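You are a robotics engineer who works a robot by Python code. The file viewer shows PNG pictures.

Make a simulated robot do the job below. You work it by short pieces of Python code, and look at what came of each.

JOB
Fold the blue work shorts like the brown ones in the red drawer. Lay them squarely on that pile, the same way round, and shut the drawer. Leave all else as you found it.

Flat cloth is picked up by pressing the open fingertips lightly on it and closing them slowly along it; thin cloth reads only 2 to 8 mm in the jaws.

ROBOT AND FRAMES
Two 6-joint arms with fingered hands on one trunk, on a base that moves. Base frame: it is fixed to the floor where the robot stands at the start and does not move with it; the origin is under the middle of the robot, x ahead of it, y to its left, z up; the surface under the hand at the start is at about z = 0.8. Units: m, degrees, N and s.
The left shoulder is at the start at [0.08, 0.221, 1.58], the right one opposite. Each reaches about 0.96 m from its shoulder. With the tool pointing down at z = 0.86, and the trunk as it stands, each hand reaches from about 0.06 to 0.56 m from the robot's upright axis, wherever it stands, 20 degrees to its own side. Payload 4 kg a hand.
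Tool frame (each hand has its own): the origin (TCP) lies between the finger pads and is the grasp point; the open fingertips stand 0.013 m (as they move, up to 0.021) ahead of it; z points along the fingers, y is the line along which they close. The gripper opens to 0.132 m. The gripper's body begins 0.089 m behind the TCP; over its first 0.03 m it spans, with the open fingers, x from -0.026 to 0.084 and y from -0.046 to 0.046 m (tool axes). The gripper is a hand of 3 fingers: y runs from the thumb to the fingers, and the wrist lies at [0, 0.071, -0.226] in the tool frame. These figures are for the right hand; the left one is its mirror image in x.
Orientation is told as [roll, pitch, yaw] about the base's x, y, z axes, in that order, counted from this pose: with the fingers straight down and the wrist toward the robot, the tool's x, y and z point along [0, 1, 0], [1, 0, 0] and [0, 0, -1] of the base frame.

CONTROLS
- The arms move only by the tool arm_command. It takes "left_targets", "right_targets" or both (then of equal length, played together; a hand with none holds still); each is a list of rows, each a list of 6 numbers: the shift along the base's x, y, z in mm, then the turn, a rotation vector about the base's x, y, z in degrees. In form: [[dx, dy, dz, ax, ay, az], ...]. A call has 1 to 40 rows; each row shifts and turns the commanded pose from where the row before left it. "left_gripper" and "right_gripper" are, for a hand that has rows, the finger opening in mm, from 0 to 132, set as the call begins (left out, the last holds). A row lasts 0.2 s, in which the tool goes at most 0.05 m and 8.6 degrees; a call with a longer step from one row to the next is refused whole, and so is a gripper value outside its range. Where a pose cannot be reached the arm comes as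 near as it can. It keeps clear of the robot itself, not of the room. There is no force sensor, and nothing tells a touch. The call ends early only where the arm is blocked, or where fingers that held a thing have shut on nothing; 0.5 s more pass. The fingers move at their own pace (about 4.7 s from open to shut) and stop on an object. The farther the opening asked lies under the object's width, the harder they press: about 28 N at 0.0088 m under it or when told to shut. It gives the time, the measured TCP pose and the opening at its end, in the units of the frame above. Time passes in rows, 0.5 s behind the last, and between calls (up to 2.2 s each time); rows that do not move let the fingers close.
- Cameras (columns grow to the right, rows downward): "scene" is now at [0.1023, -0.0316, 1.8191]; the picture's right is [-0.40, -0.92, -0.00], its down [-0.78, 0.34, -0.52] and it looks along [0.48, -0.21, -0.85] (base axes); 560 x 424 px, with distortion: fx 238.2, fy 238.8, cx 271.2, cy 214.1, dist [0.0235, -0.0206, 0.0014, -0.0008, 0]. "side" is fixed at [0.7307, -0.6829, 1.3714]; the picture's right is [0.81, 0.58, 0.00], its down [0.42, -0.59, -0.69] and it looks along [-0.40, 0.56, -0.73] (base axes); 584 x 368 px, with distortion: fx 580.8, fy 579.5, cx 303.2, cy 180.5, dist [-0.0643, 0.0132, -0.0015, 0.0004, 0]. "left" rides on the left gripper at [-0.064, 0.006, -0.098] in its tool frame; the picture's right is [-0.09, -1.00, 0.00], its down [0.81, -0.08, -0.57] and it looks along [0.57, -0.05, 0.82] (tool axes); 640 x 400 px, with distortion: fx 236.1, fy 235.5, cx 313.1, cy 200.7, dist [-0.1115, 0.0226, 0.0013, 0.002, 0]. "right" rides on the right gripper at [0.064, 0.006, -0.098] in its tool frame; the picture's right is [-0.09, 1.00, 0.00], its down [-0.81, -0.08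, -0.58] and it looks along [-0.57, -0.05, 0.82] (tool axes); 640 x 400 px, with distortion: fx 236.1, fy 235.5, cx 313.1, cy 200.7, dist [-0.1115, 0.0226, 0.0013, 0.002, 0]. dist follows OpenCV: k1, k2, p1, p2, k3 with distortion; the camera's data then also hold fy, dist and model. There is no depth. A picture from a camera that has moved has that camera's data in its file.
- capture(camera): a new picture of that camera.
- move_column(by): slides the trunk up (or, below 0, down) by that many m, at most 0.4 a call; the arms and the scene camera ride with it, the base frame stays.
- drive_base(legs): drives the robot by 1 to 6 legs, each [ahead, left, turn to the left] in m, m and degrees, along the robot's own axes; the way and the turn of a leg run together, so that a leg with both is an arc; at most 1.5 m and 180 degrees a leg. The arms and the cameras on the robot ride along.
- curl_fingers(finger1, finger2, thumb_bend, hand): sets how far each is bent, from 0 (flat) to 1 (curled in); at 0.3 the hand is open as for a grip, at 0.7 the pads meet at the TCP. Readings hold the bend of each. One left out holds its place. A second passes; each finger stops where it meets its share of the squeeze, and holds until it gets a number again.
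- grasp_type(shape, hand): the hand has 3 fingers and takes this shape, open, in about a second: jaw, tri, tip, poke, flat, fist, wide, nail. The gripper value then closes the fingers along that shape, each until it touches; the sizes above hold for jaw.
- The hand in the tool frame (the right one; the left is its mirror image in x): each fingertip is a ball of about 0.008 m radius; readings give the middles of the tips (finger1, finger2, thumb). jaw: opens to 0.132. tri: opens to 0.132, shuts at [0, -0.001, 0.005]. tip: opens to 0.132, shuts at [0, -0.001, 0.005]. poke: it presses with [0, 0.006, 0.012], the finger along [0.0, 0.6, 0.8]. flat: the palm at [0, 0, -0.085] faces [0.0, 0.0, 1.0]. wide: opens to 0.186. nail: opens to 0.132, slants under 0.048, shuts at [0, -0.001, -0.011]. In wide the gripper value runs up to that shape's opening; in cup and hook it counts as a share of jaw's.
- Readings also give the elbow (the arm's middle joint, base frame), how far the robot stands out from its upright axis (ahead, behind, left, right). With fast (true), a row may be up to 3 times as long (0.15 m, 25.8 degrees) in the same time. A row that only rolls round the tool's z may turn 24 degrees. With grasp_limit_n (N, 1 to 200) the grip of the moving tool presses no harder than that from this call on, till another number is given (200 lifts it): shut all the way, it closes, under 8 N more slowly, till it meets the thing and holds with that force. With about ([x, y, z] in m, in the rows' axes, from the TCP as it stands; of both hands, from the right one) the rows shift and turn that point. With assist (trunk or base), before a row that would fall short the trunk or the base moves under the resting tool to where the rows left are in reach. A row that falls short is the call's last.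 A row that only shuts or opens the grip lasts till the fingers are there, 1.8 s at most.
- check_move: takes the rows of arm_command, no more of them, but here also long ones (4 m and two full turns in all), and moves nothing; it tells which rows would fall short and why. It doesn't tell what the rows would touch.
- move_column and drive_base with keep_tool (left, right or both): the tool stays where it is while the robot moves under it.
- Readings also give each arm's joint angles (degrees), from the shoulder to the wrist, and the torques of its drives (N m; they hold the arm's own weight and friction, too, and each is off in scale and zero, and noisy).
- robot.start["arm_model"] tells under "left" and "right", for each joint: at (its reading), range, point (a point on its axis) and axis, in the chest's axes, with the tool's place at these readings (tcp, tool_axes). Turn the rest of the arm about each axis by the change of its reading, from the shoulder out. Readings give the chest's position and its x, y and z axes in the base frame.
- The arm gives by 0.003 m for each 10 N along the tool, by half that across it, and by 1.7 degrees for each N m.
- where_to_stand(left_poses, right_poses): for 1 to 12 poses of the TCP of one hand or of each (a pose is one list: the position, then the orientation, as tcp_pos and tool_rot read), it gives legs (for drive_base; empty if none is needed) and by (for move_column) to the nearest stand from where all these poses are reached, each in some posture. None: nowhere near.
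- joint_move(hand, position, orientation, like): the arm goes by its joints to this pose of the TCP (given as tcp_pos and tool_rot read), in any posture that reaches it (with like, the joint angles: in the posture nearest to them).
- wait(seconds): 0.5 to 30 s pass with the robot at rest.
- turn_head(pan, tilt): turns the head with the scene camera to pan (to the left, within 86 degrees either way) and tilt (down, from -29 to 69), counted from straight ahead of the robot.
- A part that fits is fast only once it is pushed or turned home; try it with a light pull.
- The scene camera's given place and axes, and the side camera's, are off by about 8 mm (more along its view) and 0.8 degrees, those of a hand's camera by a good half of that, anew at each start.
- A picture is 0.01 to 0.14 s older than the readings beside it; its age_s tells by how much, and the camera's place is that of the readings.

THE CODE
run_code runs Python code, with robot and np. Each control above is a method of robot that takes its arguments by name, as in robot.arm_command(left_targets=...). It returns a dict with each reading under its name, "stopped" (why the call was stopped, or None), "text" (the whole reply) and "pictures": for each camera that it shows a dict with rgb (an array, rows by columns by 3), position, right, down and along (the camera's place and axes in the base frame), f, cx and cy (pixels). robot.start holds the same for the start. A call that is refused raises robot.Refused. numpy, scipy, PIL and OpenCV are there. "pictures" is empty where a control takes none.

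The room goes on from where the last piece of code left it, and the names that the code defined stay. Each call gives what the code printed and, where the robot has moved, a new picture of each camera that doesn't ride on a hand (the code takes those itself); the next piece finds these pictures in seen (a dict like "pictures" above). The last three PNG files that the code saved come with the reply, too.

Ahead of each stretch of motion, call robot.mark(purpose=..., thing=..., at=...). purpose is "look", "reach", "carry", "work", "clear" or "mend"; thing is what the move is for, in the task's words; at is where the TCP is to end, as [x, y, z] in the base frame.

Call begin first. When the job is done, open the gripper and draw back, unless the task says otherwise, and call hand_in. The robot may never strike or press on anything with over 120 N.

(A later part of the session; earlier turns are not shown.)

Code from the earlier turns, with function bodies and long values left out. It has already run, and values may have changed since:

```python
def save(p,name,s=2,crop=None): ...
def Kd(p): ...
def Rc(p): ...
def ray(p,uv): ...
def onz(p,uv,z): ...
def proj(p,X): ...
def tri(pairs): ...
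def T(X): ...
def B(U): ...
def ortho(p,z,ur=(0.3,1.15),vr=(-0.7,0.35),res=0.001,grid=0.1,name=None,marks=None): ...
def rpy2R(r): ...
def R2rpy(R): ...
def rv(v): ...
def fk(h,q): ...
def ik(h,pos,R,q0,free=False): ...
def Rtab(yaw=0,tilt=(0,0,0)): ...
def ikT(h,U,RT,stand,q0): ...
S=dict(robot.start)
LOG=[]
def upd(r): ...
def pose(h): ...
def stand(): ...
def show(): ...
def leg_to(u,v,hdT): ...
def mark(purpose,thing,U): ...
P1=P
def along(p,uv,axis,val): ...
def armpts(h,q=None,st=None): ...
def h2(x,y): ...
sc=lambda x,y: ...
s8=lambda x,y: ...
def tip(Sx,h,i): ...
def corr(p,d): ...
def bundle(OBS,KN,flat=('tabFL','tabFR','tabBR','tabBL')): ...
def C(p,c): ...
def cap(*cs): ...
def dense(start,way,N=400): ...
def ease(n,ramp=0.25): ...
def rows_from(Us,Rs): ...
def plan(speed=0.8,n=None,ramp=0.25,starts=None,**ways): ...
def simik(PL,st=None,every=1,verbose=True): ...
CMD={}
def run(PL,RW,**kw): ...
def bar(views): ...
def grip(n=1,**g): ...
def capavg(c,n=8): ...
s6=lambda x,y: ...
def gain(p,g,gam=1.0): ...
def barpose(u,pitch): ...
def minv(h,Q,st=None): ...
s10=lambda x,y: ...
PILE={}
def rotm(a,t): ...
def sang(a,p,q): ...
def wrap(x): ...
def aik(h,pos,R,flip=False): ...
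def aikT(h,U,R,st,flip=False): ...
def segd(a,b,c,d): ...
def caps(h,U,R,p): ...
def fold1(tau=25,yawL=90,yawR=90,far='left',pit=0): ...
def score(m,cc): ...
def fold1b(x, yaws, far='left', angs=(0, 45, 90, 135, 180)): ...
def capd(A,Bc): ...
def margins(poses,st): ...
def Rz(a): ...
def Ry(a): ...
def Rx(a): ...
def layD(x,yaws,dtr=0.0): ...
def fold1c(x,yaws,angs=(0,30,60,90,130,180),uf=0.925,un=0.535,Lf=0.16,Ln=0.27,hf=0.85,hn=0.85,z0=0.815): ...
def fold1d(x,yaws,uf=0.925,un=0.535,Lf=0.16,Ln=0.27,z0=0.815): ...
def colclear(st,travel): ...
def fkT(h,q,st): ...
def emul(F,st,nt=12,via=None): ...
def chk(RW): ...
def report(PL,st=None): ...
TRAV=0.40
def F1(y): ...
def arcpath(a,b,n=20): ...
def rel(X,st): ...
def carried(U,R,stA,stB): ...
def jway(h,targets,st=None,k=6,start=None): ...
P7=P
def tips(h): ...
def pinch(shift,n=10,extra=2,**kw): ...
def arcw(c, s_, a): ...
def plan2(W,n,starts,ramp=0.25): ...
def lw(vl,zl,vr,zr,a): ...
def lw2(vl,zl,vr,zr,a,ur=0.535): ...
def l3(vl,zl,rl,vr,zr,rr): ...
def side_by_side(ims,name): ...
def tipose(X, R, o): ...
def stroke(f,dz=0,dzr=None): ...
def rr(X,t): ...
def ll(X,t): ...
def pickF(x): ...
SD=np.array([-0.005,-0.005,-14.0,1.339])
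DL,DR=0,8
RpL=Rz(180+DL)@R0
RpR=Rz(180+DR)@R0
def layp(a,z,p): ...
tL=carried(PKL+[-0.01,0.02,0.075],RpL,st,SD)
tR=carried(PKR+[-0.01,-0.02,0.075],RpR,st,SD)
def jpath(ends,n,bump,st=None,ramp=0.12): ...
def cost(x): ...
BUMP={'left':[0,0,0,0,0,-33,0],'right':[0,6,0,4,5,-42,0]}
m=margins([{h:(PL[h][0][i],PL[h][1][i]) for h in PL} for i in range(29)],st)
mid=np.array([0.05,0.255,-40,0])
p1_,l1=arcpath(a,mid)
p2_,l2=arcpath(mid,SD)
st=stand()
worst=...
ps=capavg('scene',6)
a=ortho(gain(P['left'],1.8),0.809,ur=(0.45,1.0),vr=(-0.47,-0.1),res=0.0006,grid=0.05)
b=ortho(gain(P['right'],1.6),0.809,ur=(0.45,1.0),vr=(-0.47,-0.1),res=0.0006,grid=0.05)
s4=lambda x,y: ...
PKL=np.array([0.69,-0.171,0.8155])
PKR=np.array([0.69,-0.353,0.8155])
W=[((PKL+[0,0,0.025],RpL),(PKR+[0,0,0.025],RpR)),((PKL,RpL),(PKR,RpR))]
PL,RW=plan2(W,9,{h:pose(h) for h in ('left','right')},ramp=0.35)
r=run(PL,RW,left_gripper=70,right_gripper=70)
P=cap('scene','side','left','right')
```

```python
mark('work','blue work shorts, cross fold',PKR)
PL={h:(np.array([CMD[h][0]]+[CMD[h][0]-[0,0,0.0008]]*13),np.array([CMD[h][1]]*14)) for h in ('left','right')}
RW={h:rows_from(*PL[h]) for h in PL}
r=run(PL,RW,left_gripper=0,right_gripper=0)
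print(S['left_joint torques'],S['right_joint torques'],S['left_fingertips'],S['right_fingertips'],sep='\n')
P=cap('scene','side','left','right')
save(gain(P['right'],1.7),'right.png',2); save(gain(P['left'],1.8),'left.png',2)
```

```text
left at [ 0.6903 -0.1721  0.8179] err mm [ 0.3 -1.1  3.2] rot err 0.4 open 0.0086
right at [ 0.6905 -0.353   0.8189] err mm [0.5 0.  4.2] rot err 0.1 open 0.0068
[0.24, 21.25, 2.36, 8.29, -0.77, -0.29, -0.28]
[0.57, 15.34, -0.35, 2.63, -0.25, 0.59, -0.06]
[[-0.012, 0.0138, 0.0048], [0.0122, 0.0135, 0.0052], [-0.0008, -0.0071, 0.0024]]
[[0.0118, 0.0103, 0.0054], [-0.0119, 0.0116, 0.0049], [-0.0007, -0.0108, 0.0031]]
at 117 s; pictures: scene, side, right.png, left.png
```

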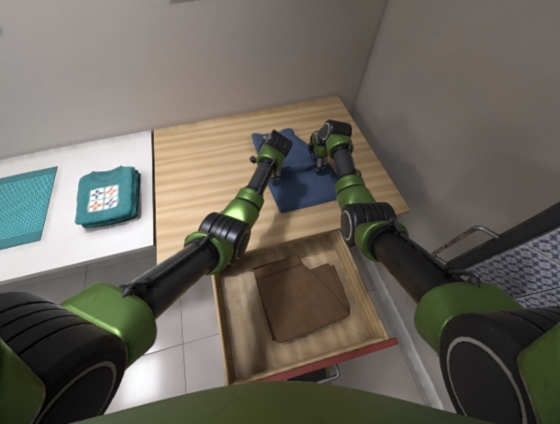

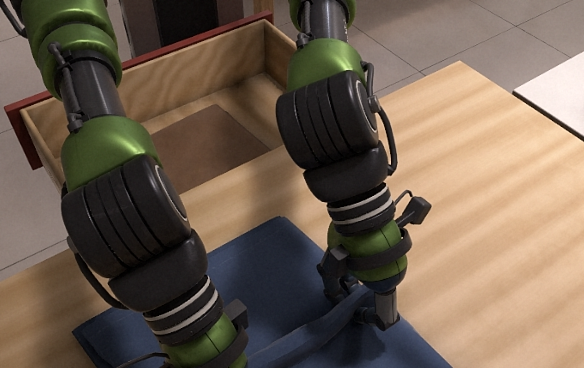

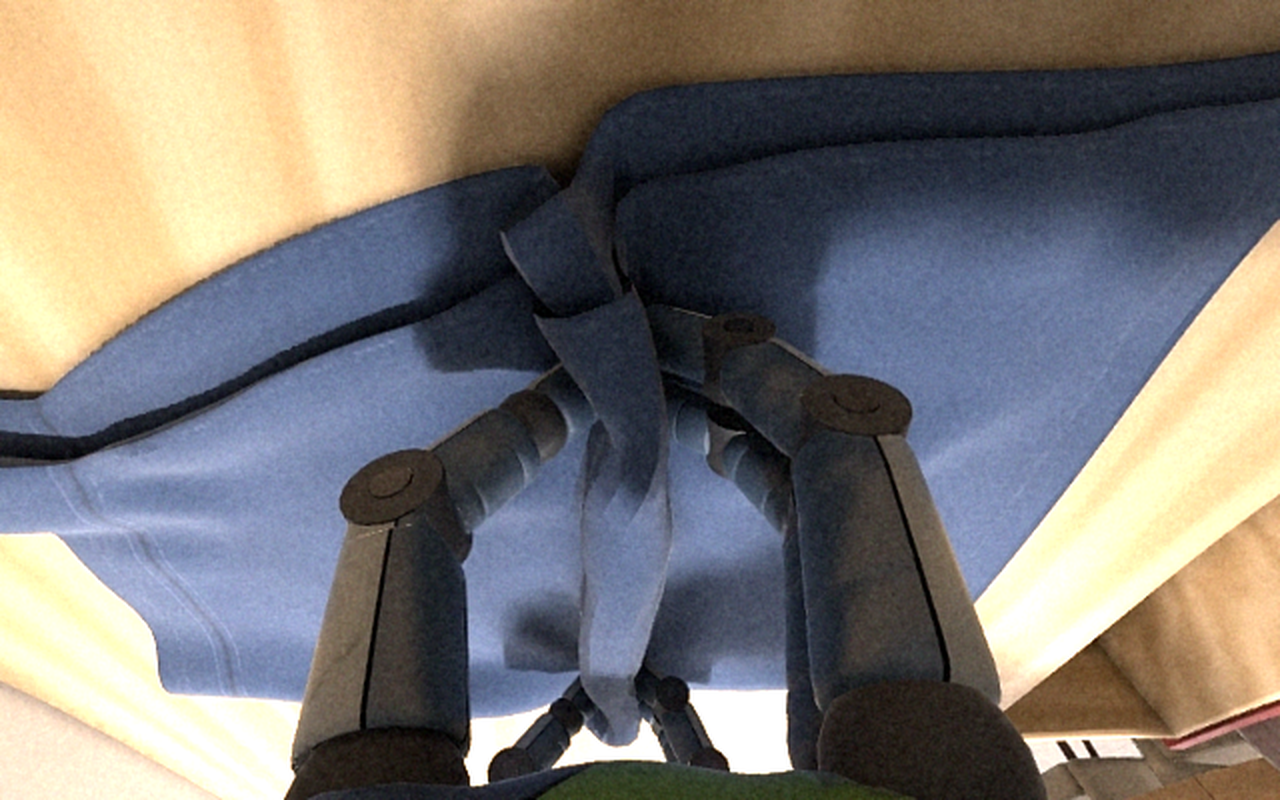

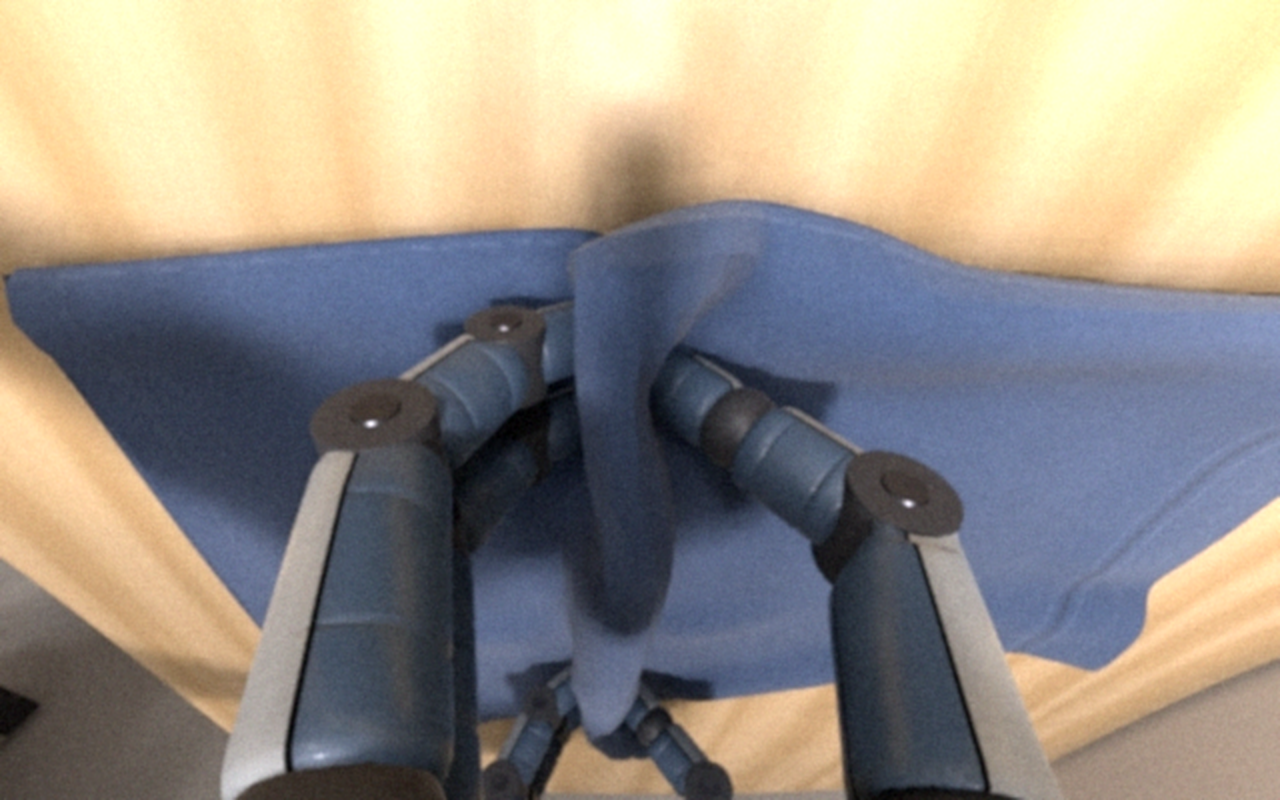

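```python
def both(du,dz,p): return ((PKL+[du,0,dz],Ry(p)@RpL),(PKR+[du,0,dz],Ry(p)@RpR))
PL,RW=plan2([both(0,0.10,-3)],9,CMD,ramp=0.35); assert chk(RW)
mark('work','blue work shorts, cross fold',PKR+[-0.01,0,0.245])
r=run(PL,RW); print(S['left_fingertips'],S['right_fingertips'],sep='\n')
P=cap('scene','side','left','right')
save(gain(P['right'],1.7),'right.png',2); save(gain(P['left'],1.8),'left.png',2); save(gain(P['side'],1.7),'side.png',2)
```

```text
CHECK: every row is in reach
left at [ 0.6902 -0.1715  0.9149] err mm [ 0.2 -0.5 -0.6] rot err 0.1 open 0.0084
right at [ 0.6901 -0.3532  0.9149] err mm [ 0.1 -0.2 -0.6] rot err 0.3 open 0.0065
[[-0.0121, 0.0135, 0.0041], [0.0119, 0.0121, 0.0046], [-0.0008, -0.0071, 0.0024]]
[[0.0118, 0.0103, 0.0054], [-0.0119, 0.0109, 0.0048], [-0.0007, -0.0108, 0.0031]]
at 119 s; pictures: scene, side, right.png, left.png, side.png
```

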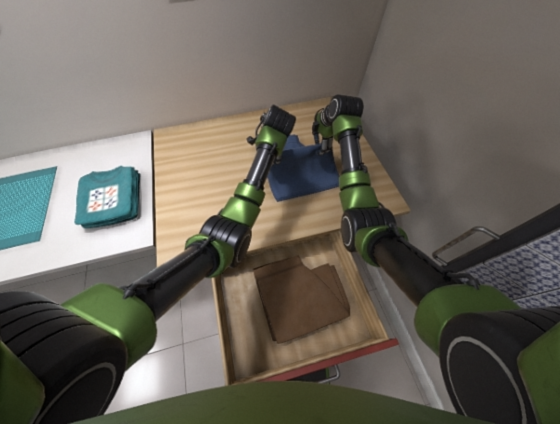

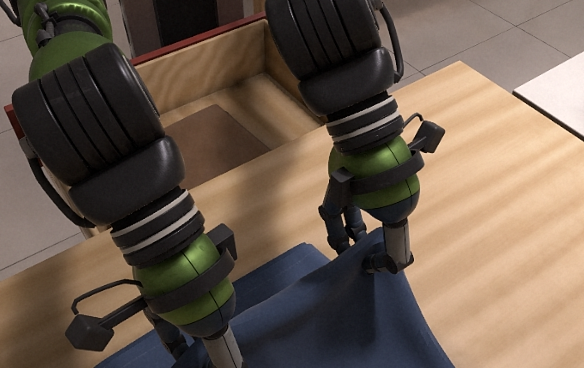

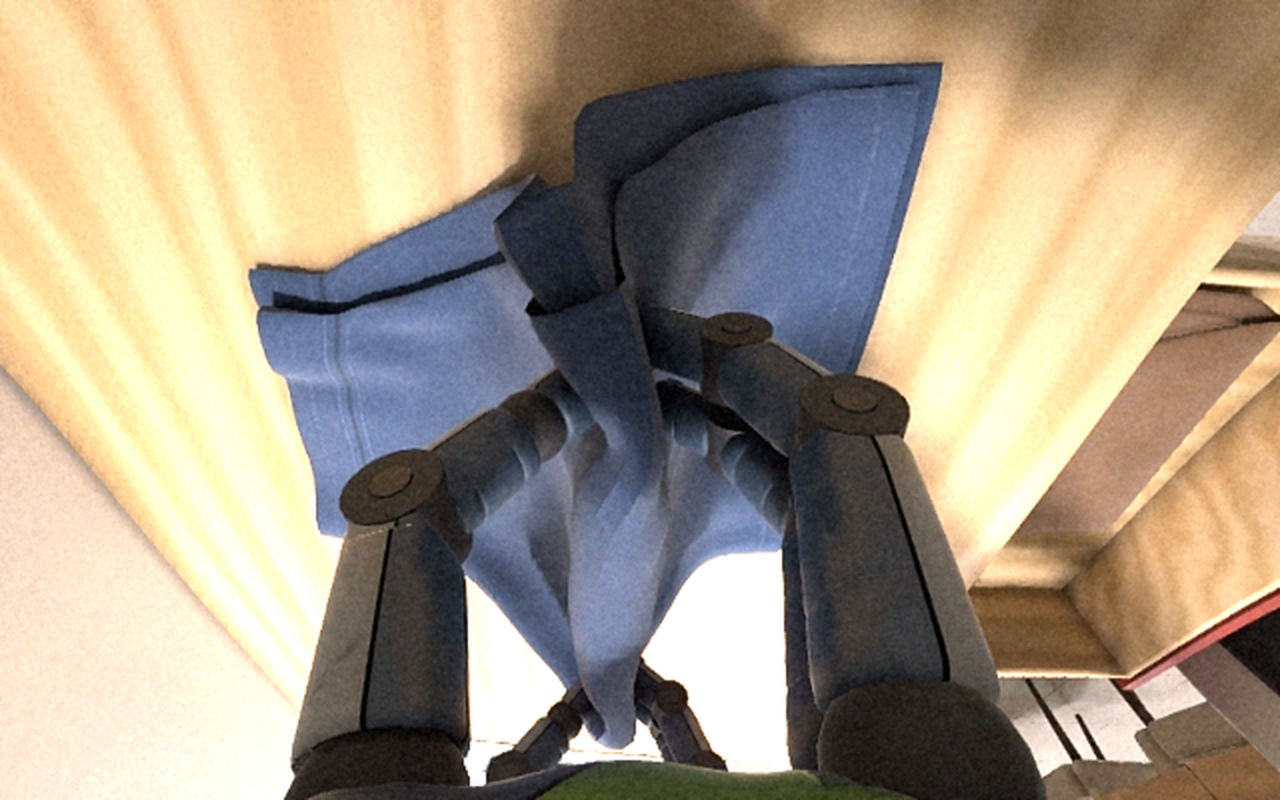

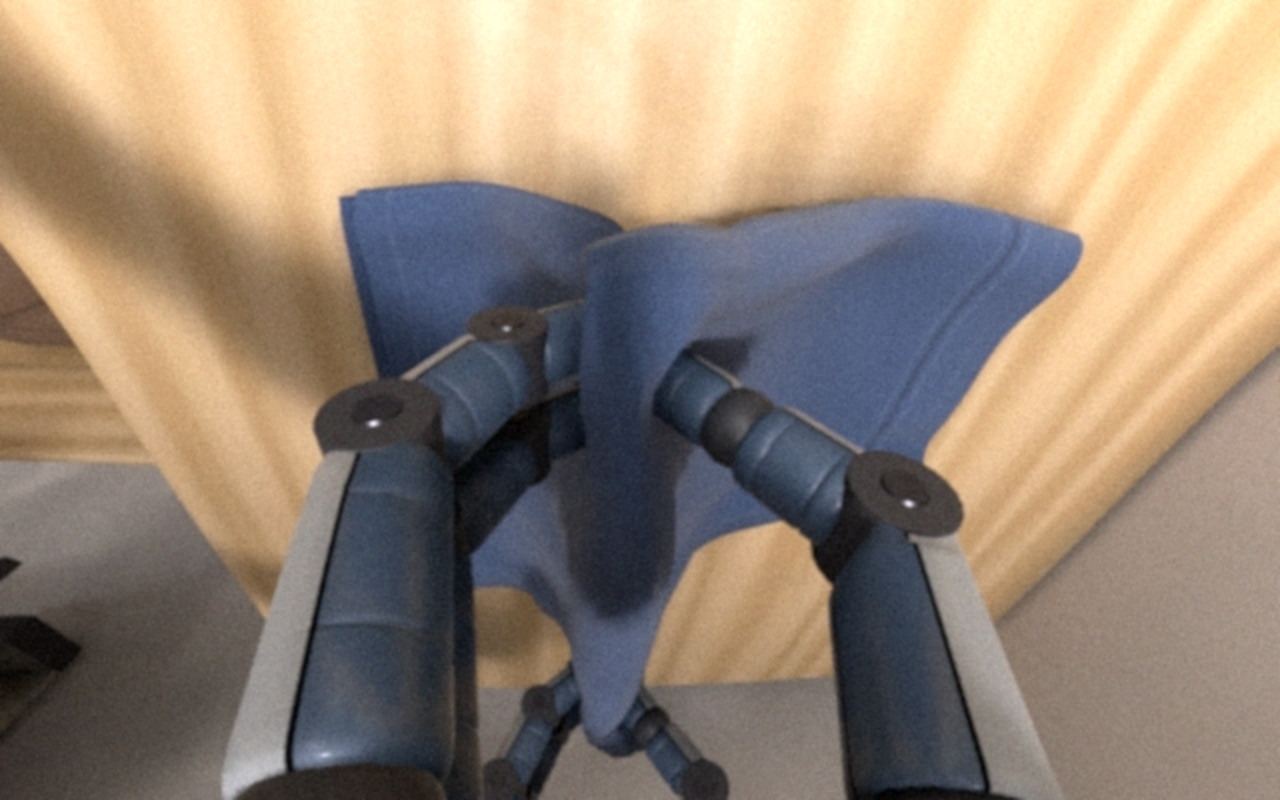

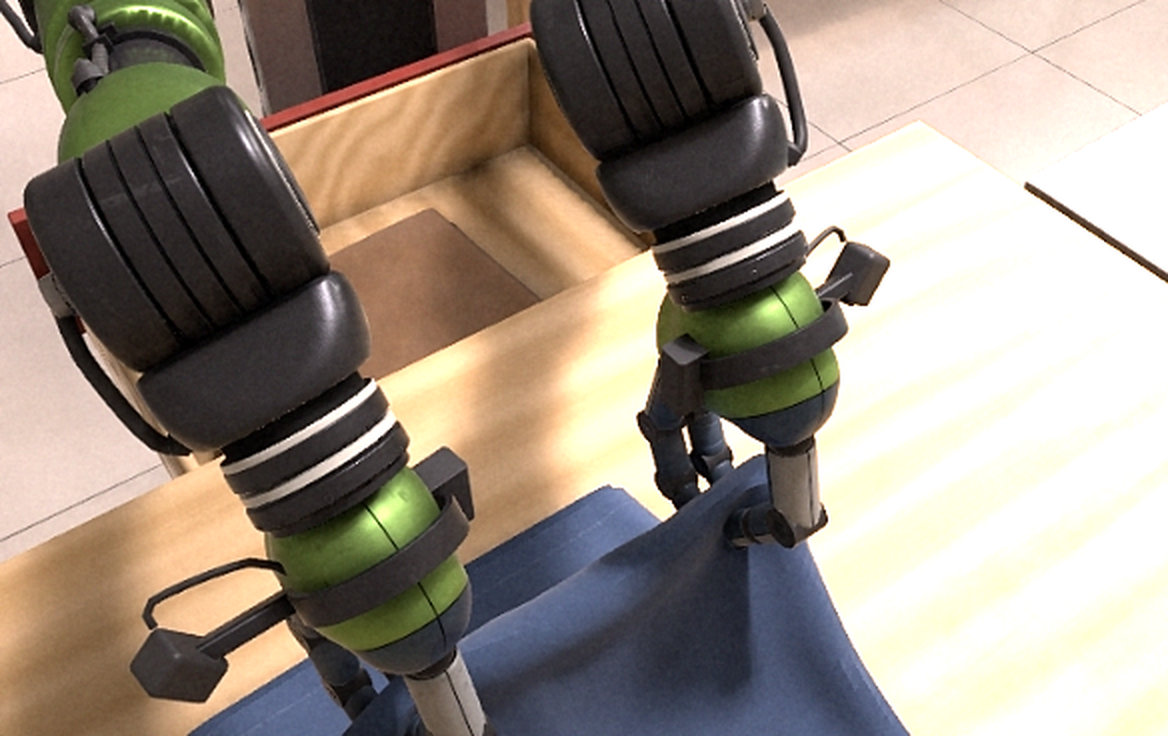

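```python
PL,RW=plan2([both(-0.012,0.25,-5)],10,CMD,ramp=0.35); report(PL); assert chk(RW)
r=run(PL,RW); print(S['left_fingertips'],S['right_fingertips'],sep='\n')
P=cap('scene','side','left','right')
save(gain(P['right'],1.7),'right.png',2); save(gain(P['left'],1.8),'left.png',2); save(gain(P['scene'],1.5),'scene.png',5,(220,50,420,250))
```

```text
rows 10 {'joint': 8.49, 'wj': ('right', 6), 'reach': 0.0767, 'arms': 0.0418, 'sing': 0.587, 'leaf': 0.134}
  left qend [ -23.   45.   83.  -26.  -90. -151.] lowest open tip over table 0.907
  right qend [ -2.  46.  82.  14. -85. 164.] lowest open tip over table 0.907
CHECK: every row is in reach
left at [ 0.6784 -0.1714  1.0652] err mm [ 0.4 -0.4 -0.3] rot err 0.2 open 0.0084
right at [ 0.6786 -0.3533  1.0652] err mm [ 0.6 -0.3 -0.3] rot err 0.1 open 0.0065
[[-0.0121, 0.0135, 0.0041], [0.0113, 0.0117, 0.003], [-0.0008, -0.0071, 0.0024]]
[[0.0118, 0.0103, 0.0054], [-0.0119, 0.0109, 0.0048], [-0.0007, -0.0108, 0.0031]]
at 122 s; pictures: scene, side, right.png, left.png, scene.png
```

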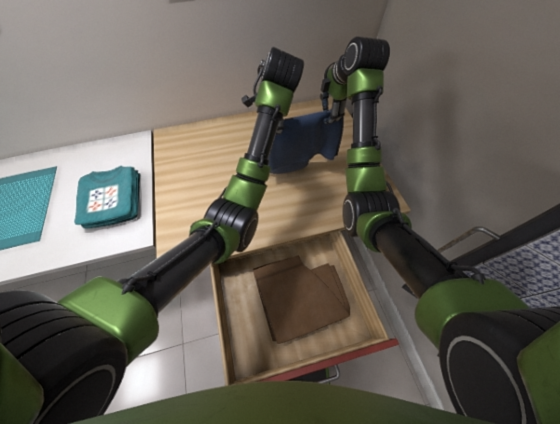

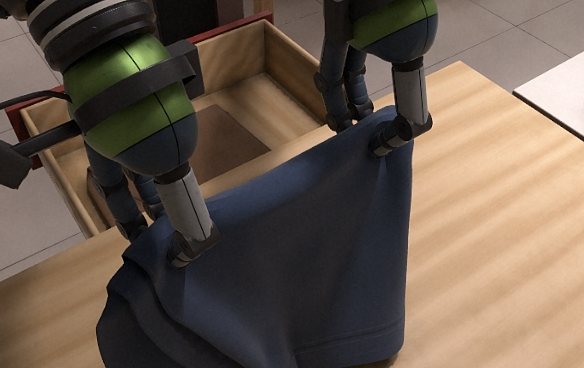

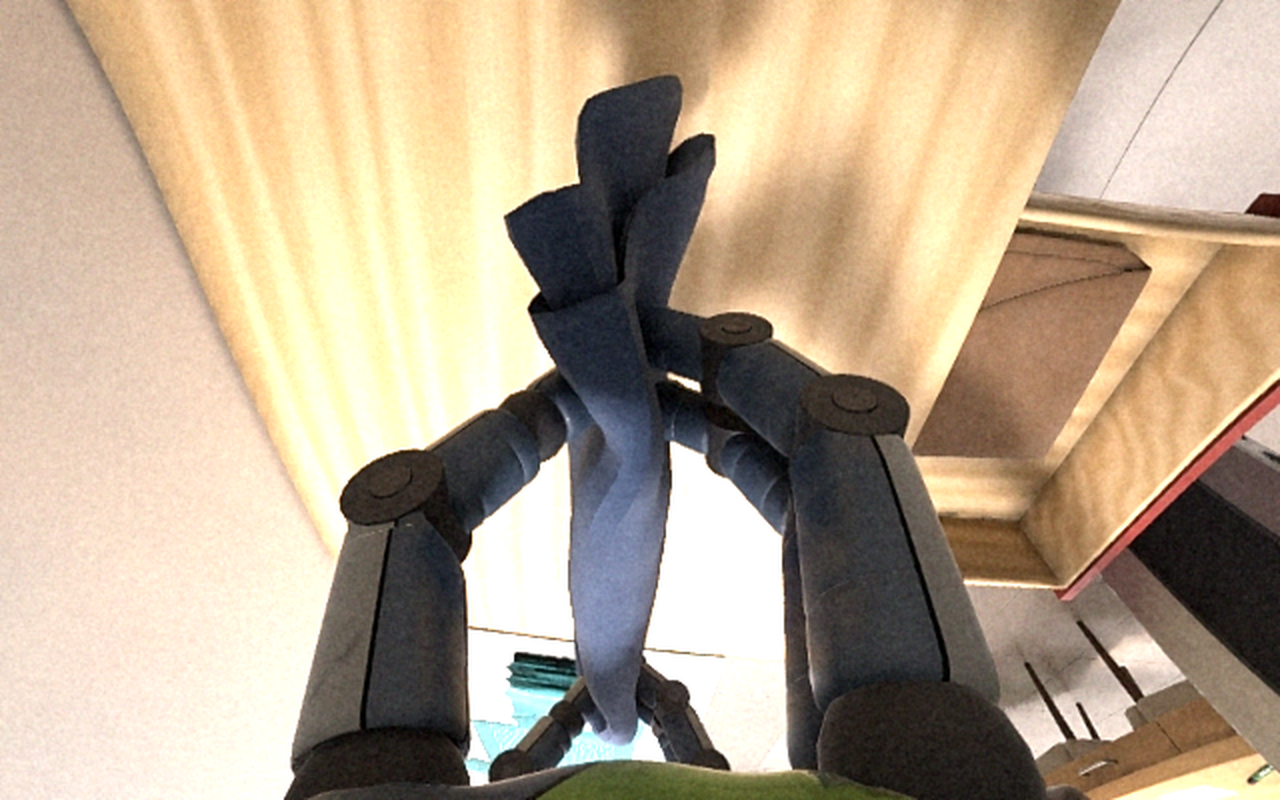

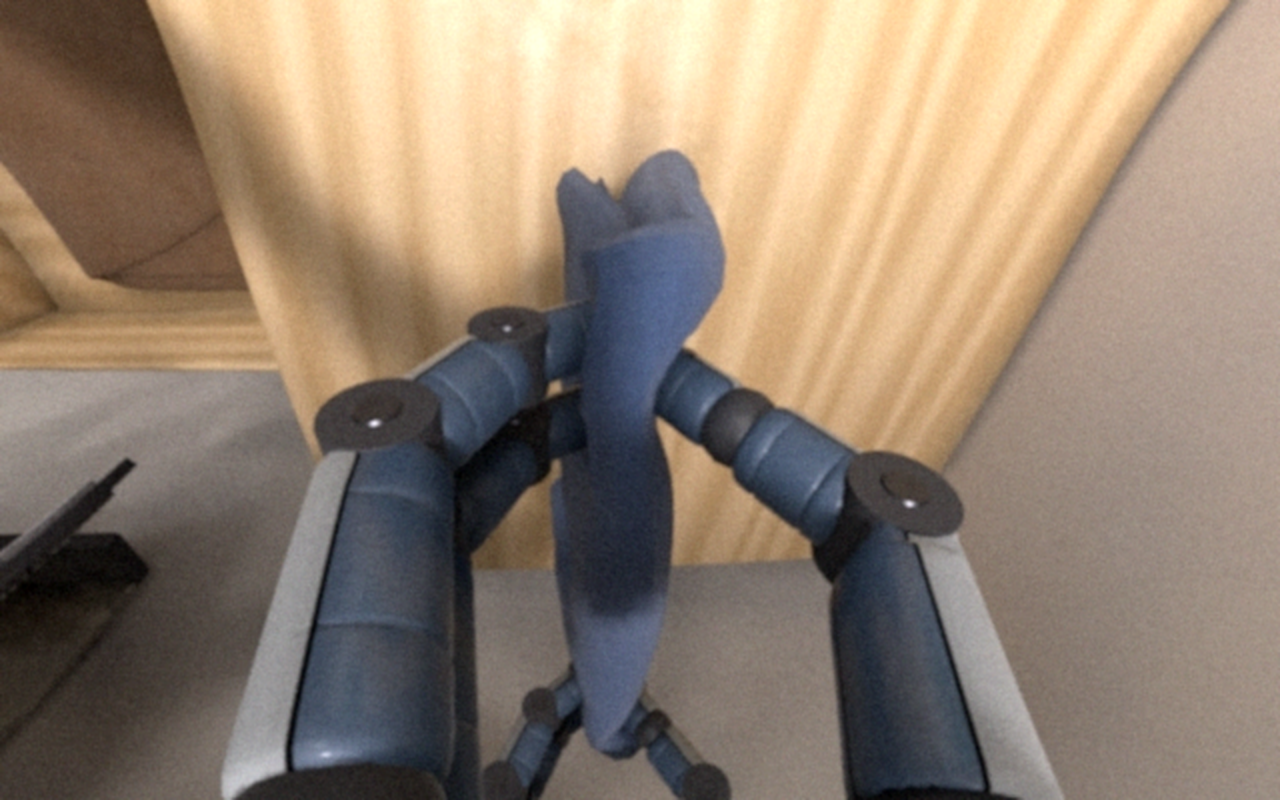

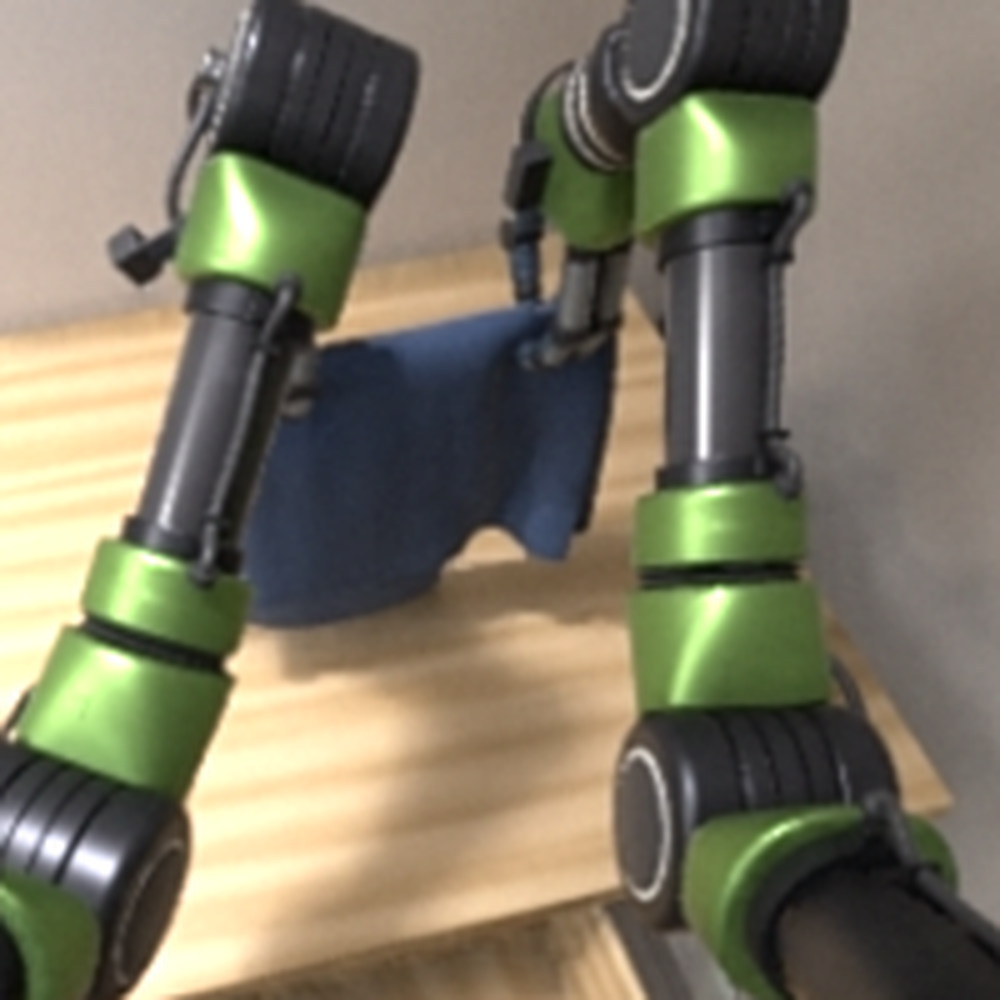

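```python
cands=[(i,o['left']) for i,(s_,o) in enumerate(LOG) if 'left' in o and abs(T(s_['left_tcp_pos'])[1]-0.344)<0.01]
ims=[ortho(gain(p_,1.5),0.0,ur=(-1.2,0.4),vr=(-0.9,0.9),res=0.004,grid=0.2) for p_ in (C(P1['left'],'left'),cands[0][1],C(P1['right'],'right'))]
side_by_side(ims,'floor.png')
FLp=np.array([0.113,-0.038,0]); AP=4.8
a5=np.array([np.cos(np.radians(AP)),np.sin(np.radians(AP)),0]); b5=np.array([a5[1],-a5[0],0])
def layp(a,z,p,db=0,dar=0):
    return ((FLp+a5*a+b5*(0.038+db)+[0,0,z],Rz(AP)@Ry(p)@RpL),(FLp+a5*(a+dar)+b5*(0.038+0.183+db)+[0,0,z],Rz(AP)@Ry(p)@RpR))
st=stand(); U=pose('left')[0]; d=layp(0.255,1.065,-5)[0][0]
SLY=np.r_[(Rz(AP)@(np.r_[st[:2],0]-[U[0],U[1],0]))[:2]+d[:2],st[2]+AP,st[3]]; print(SLY,d)
pth,leg=arcpath(np.array(st),SLY); print(leg)
print(min(margins([{h:carried(*pose(h),np.r_[p_[:3],st[3]],st) for h in ('left','right')}],np.r_[p_[:3],st[3]])['leaf'] for p_ in pth))
print('third leaf tip',T(onz(P7['scene'],h2(1052,478),0.764)),'second',T(onz(P7['scene'],h2(934,434),0.764)))
```

```text
[ -0.324    0.0536 -10.       1.3395] [ 0.3703 -0.0545  1.065 ]
[-0.3249108188508145, -0.010852031556697846, 4.800000000000001]
0.134
third leaf tip [-0.232  -0.4844  0.764 ] second [-0.0287 -0.4834  0.764 ]
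at 122 s; pictures: floor.png
```

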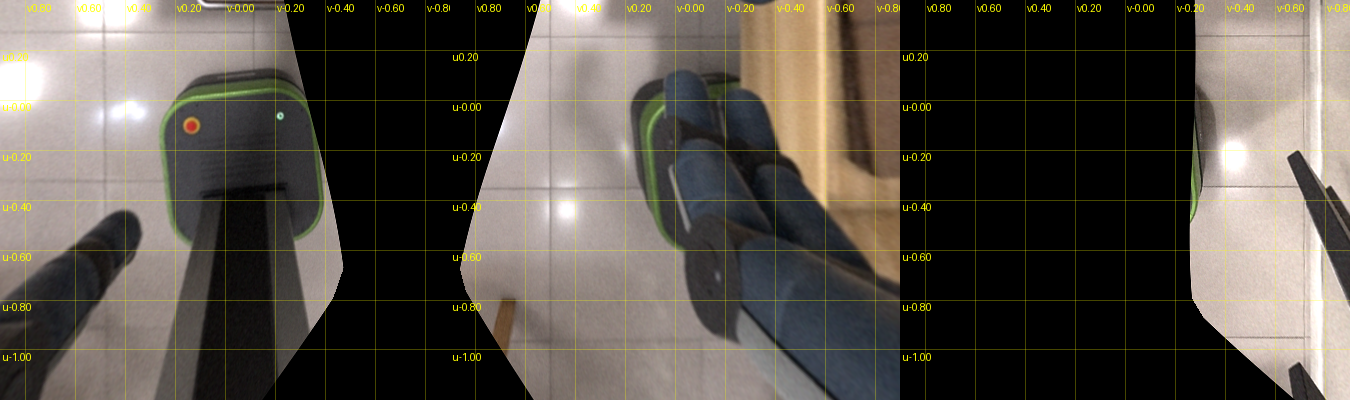

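```python
mark('carry','blue work shorts',layp(0.045,0.69,-20)[1][0])
r=upd(robot.drive_base(legs=[leg_to(*SLY[:3])])); show(); assert not r['stopped']
P=cap('scene','side','left','right')
save(gain(P['right'],1.7),'right.png',2); save(gain(P['left'],1.8),'left.png',2); save(gain(P['scene'],1.5),'scene.png',4,(180,50,420,290))
```

```text
left U [ 0.371  -0.0555  1.0647] rpyT [  -0.2    5.  -175.4] open 0.0084 q [-23.3, 45.1, 0.0, 83.6, -26.0, -90.2, -151.4]
right U [ 0.3858 -0.2365  1.0647] rpyT [   0.6    5.  -167.4] open 0.0065 q [-2.6, 45.5, 0.0, 82.9, 13.6, -85.0, 163.8]
stand [ -0.323   0.055 -10.2     1.339] t 124.5
at 125 s; pictures: scene, side, right.png, left.png, scene.png
```

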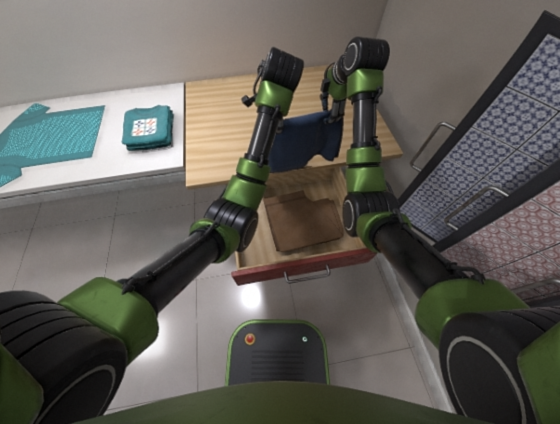

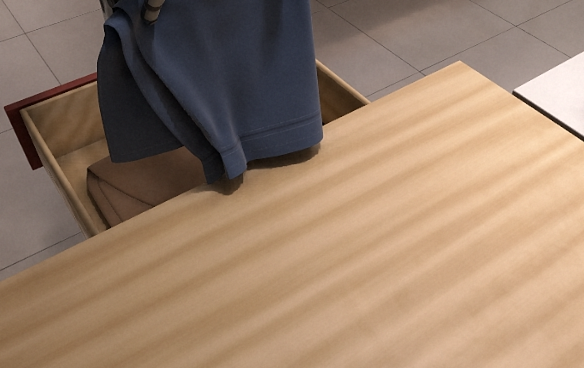

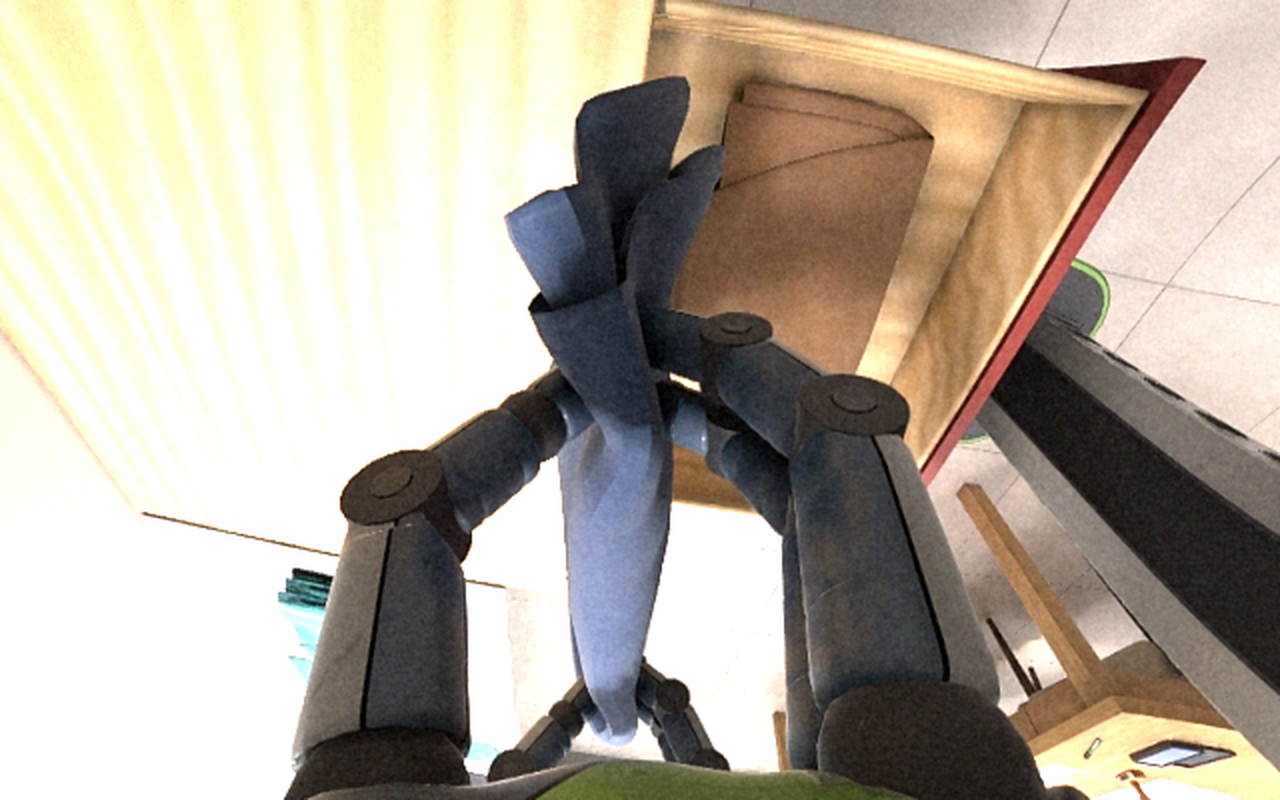

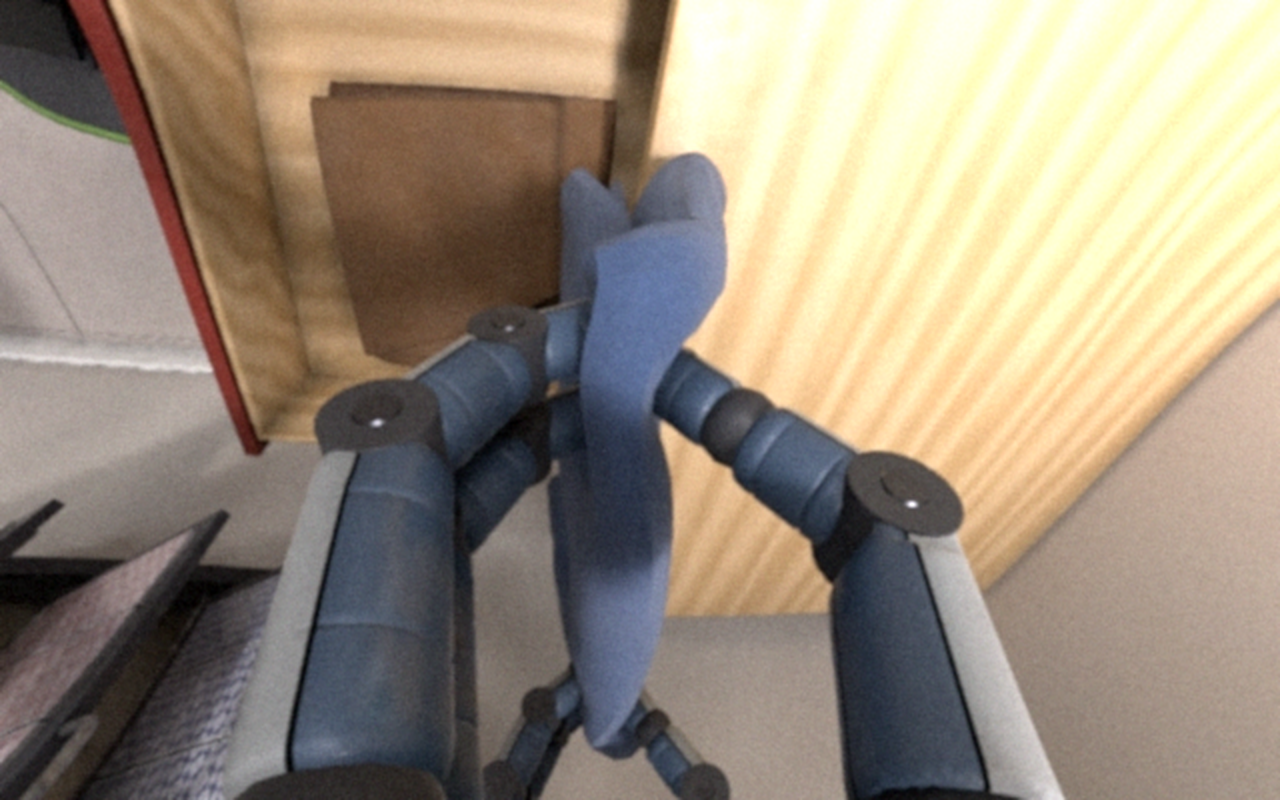

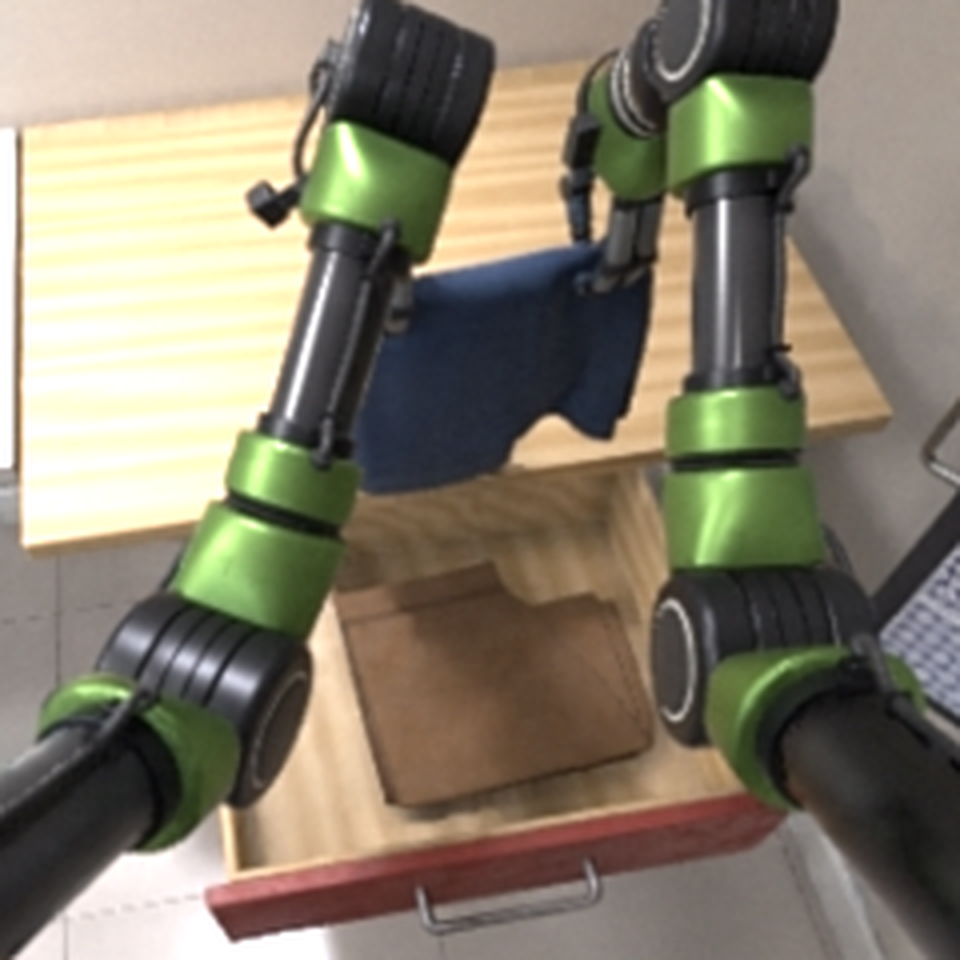

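```python
print('waist L',T(tri([(P['side'],(321,141)),(P['left'],h2(692,156))])[0]),'waist R',along(P['side'],(228,181),2,0.815),'hem R',T(tri([(P['side'],(112,161)),(P['scene'],(180+625/4,50+418/4))])[0]))
st0={h:pose(h) for h in ('left','right')}
W=[layp(0.222,1.05,-5,dar=-0.004),layp(0.218,1.0,-7,dar=-0.004),layp(0.232,0.96,-10,dar=-0.002),layp(0.243,0.932,-12)]
PL,RW=plan2(W,13,st0,ramp=0.3); report(PL); assert chk(RW)
r=run(PL,RW)
P=cap('scene','side','left','right')
save(gain(P['right'],1.7),'right.png',2); save(gain(P['left'],1.8),'left.png',2); save(gain(P['scene'],1.6),'scene.png',5,(220,110,400,290))
```

```text
waist L [ 0.4338 -0.0273  0.802 ] waist R [ 0.4354 -0.186   0.815 ] hem R [ 0.3818 -0.3101  0.8812]
rows 13 {'joint': 8.33, 'wj': ('right', 6), 'reach': 0.1259, 'arms': 0.0411, 'sing': 0.542, 'leaf': 0.148}
  left qend [ -26.   31.   82.  -33.  -72. -141.] lowest open tip over table 0.943
  right qend [ -2.  30.  83.  17. -64. 158.] lowest open tip over table 0.943
CHECK: every row is in reach
left at [ 0.358  -0.0554  0.933 ] err mm [-0.3  0.1  1. ] rot err 0.2 open 0.0084
right at [ 0.373  -0.2374  0.9324] err mm [-0.6  0.5  0.4] rot err 0.3 open 0.0065
at 130 s; pictures: scene, side, right.png, left.png, scene.png
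```

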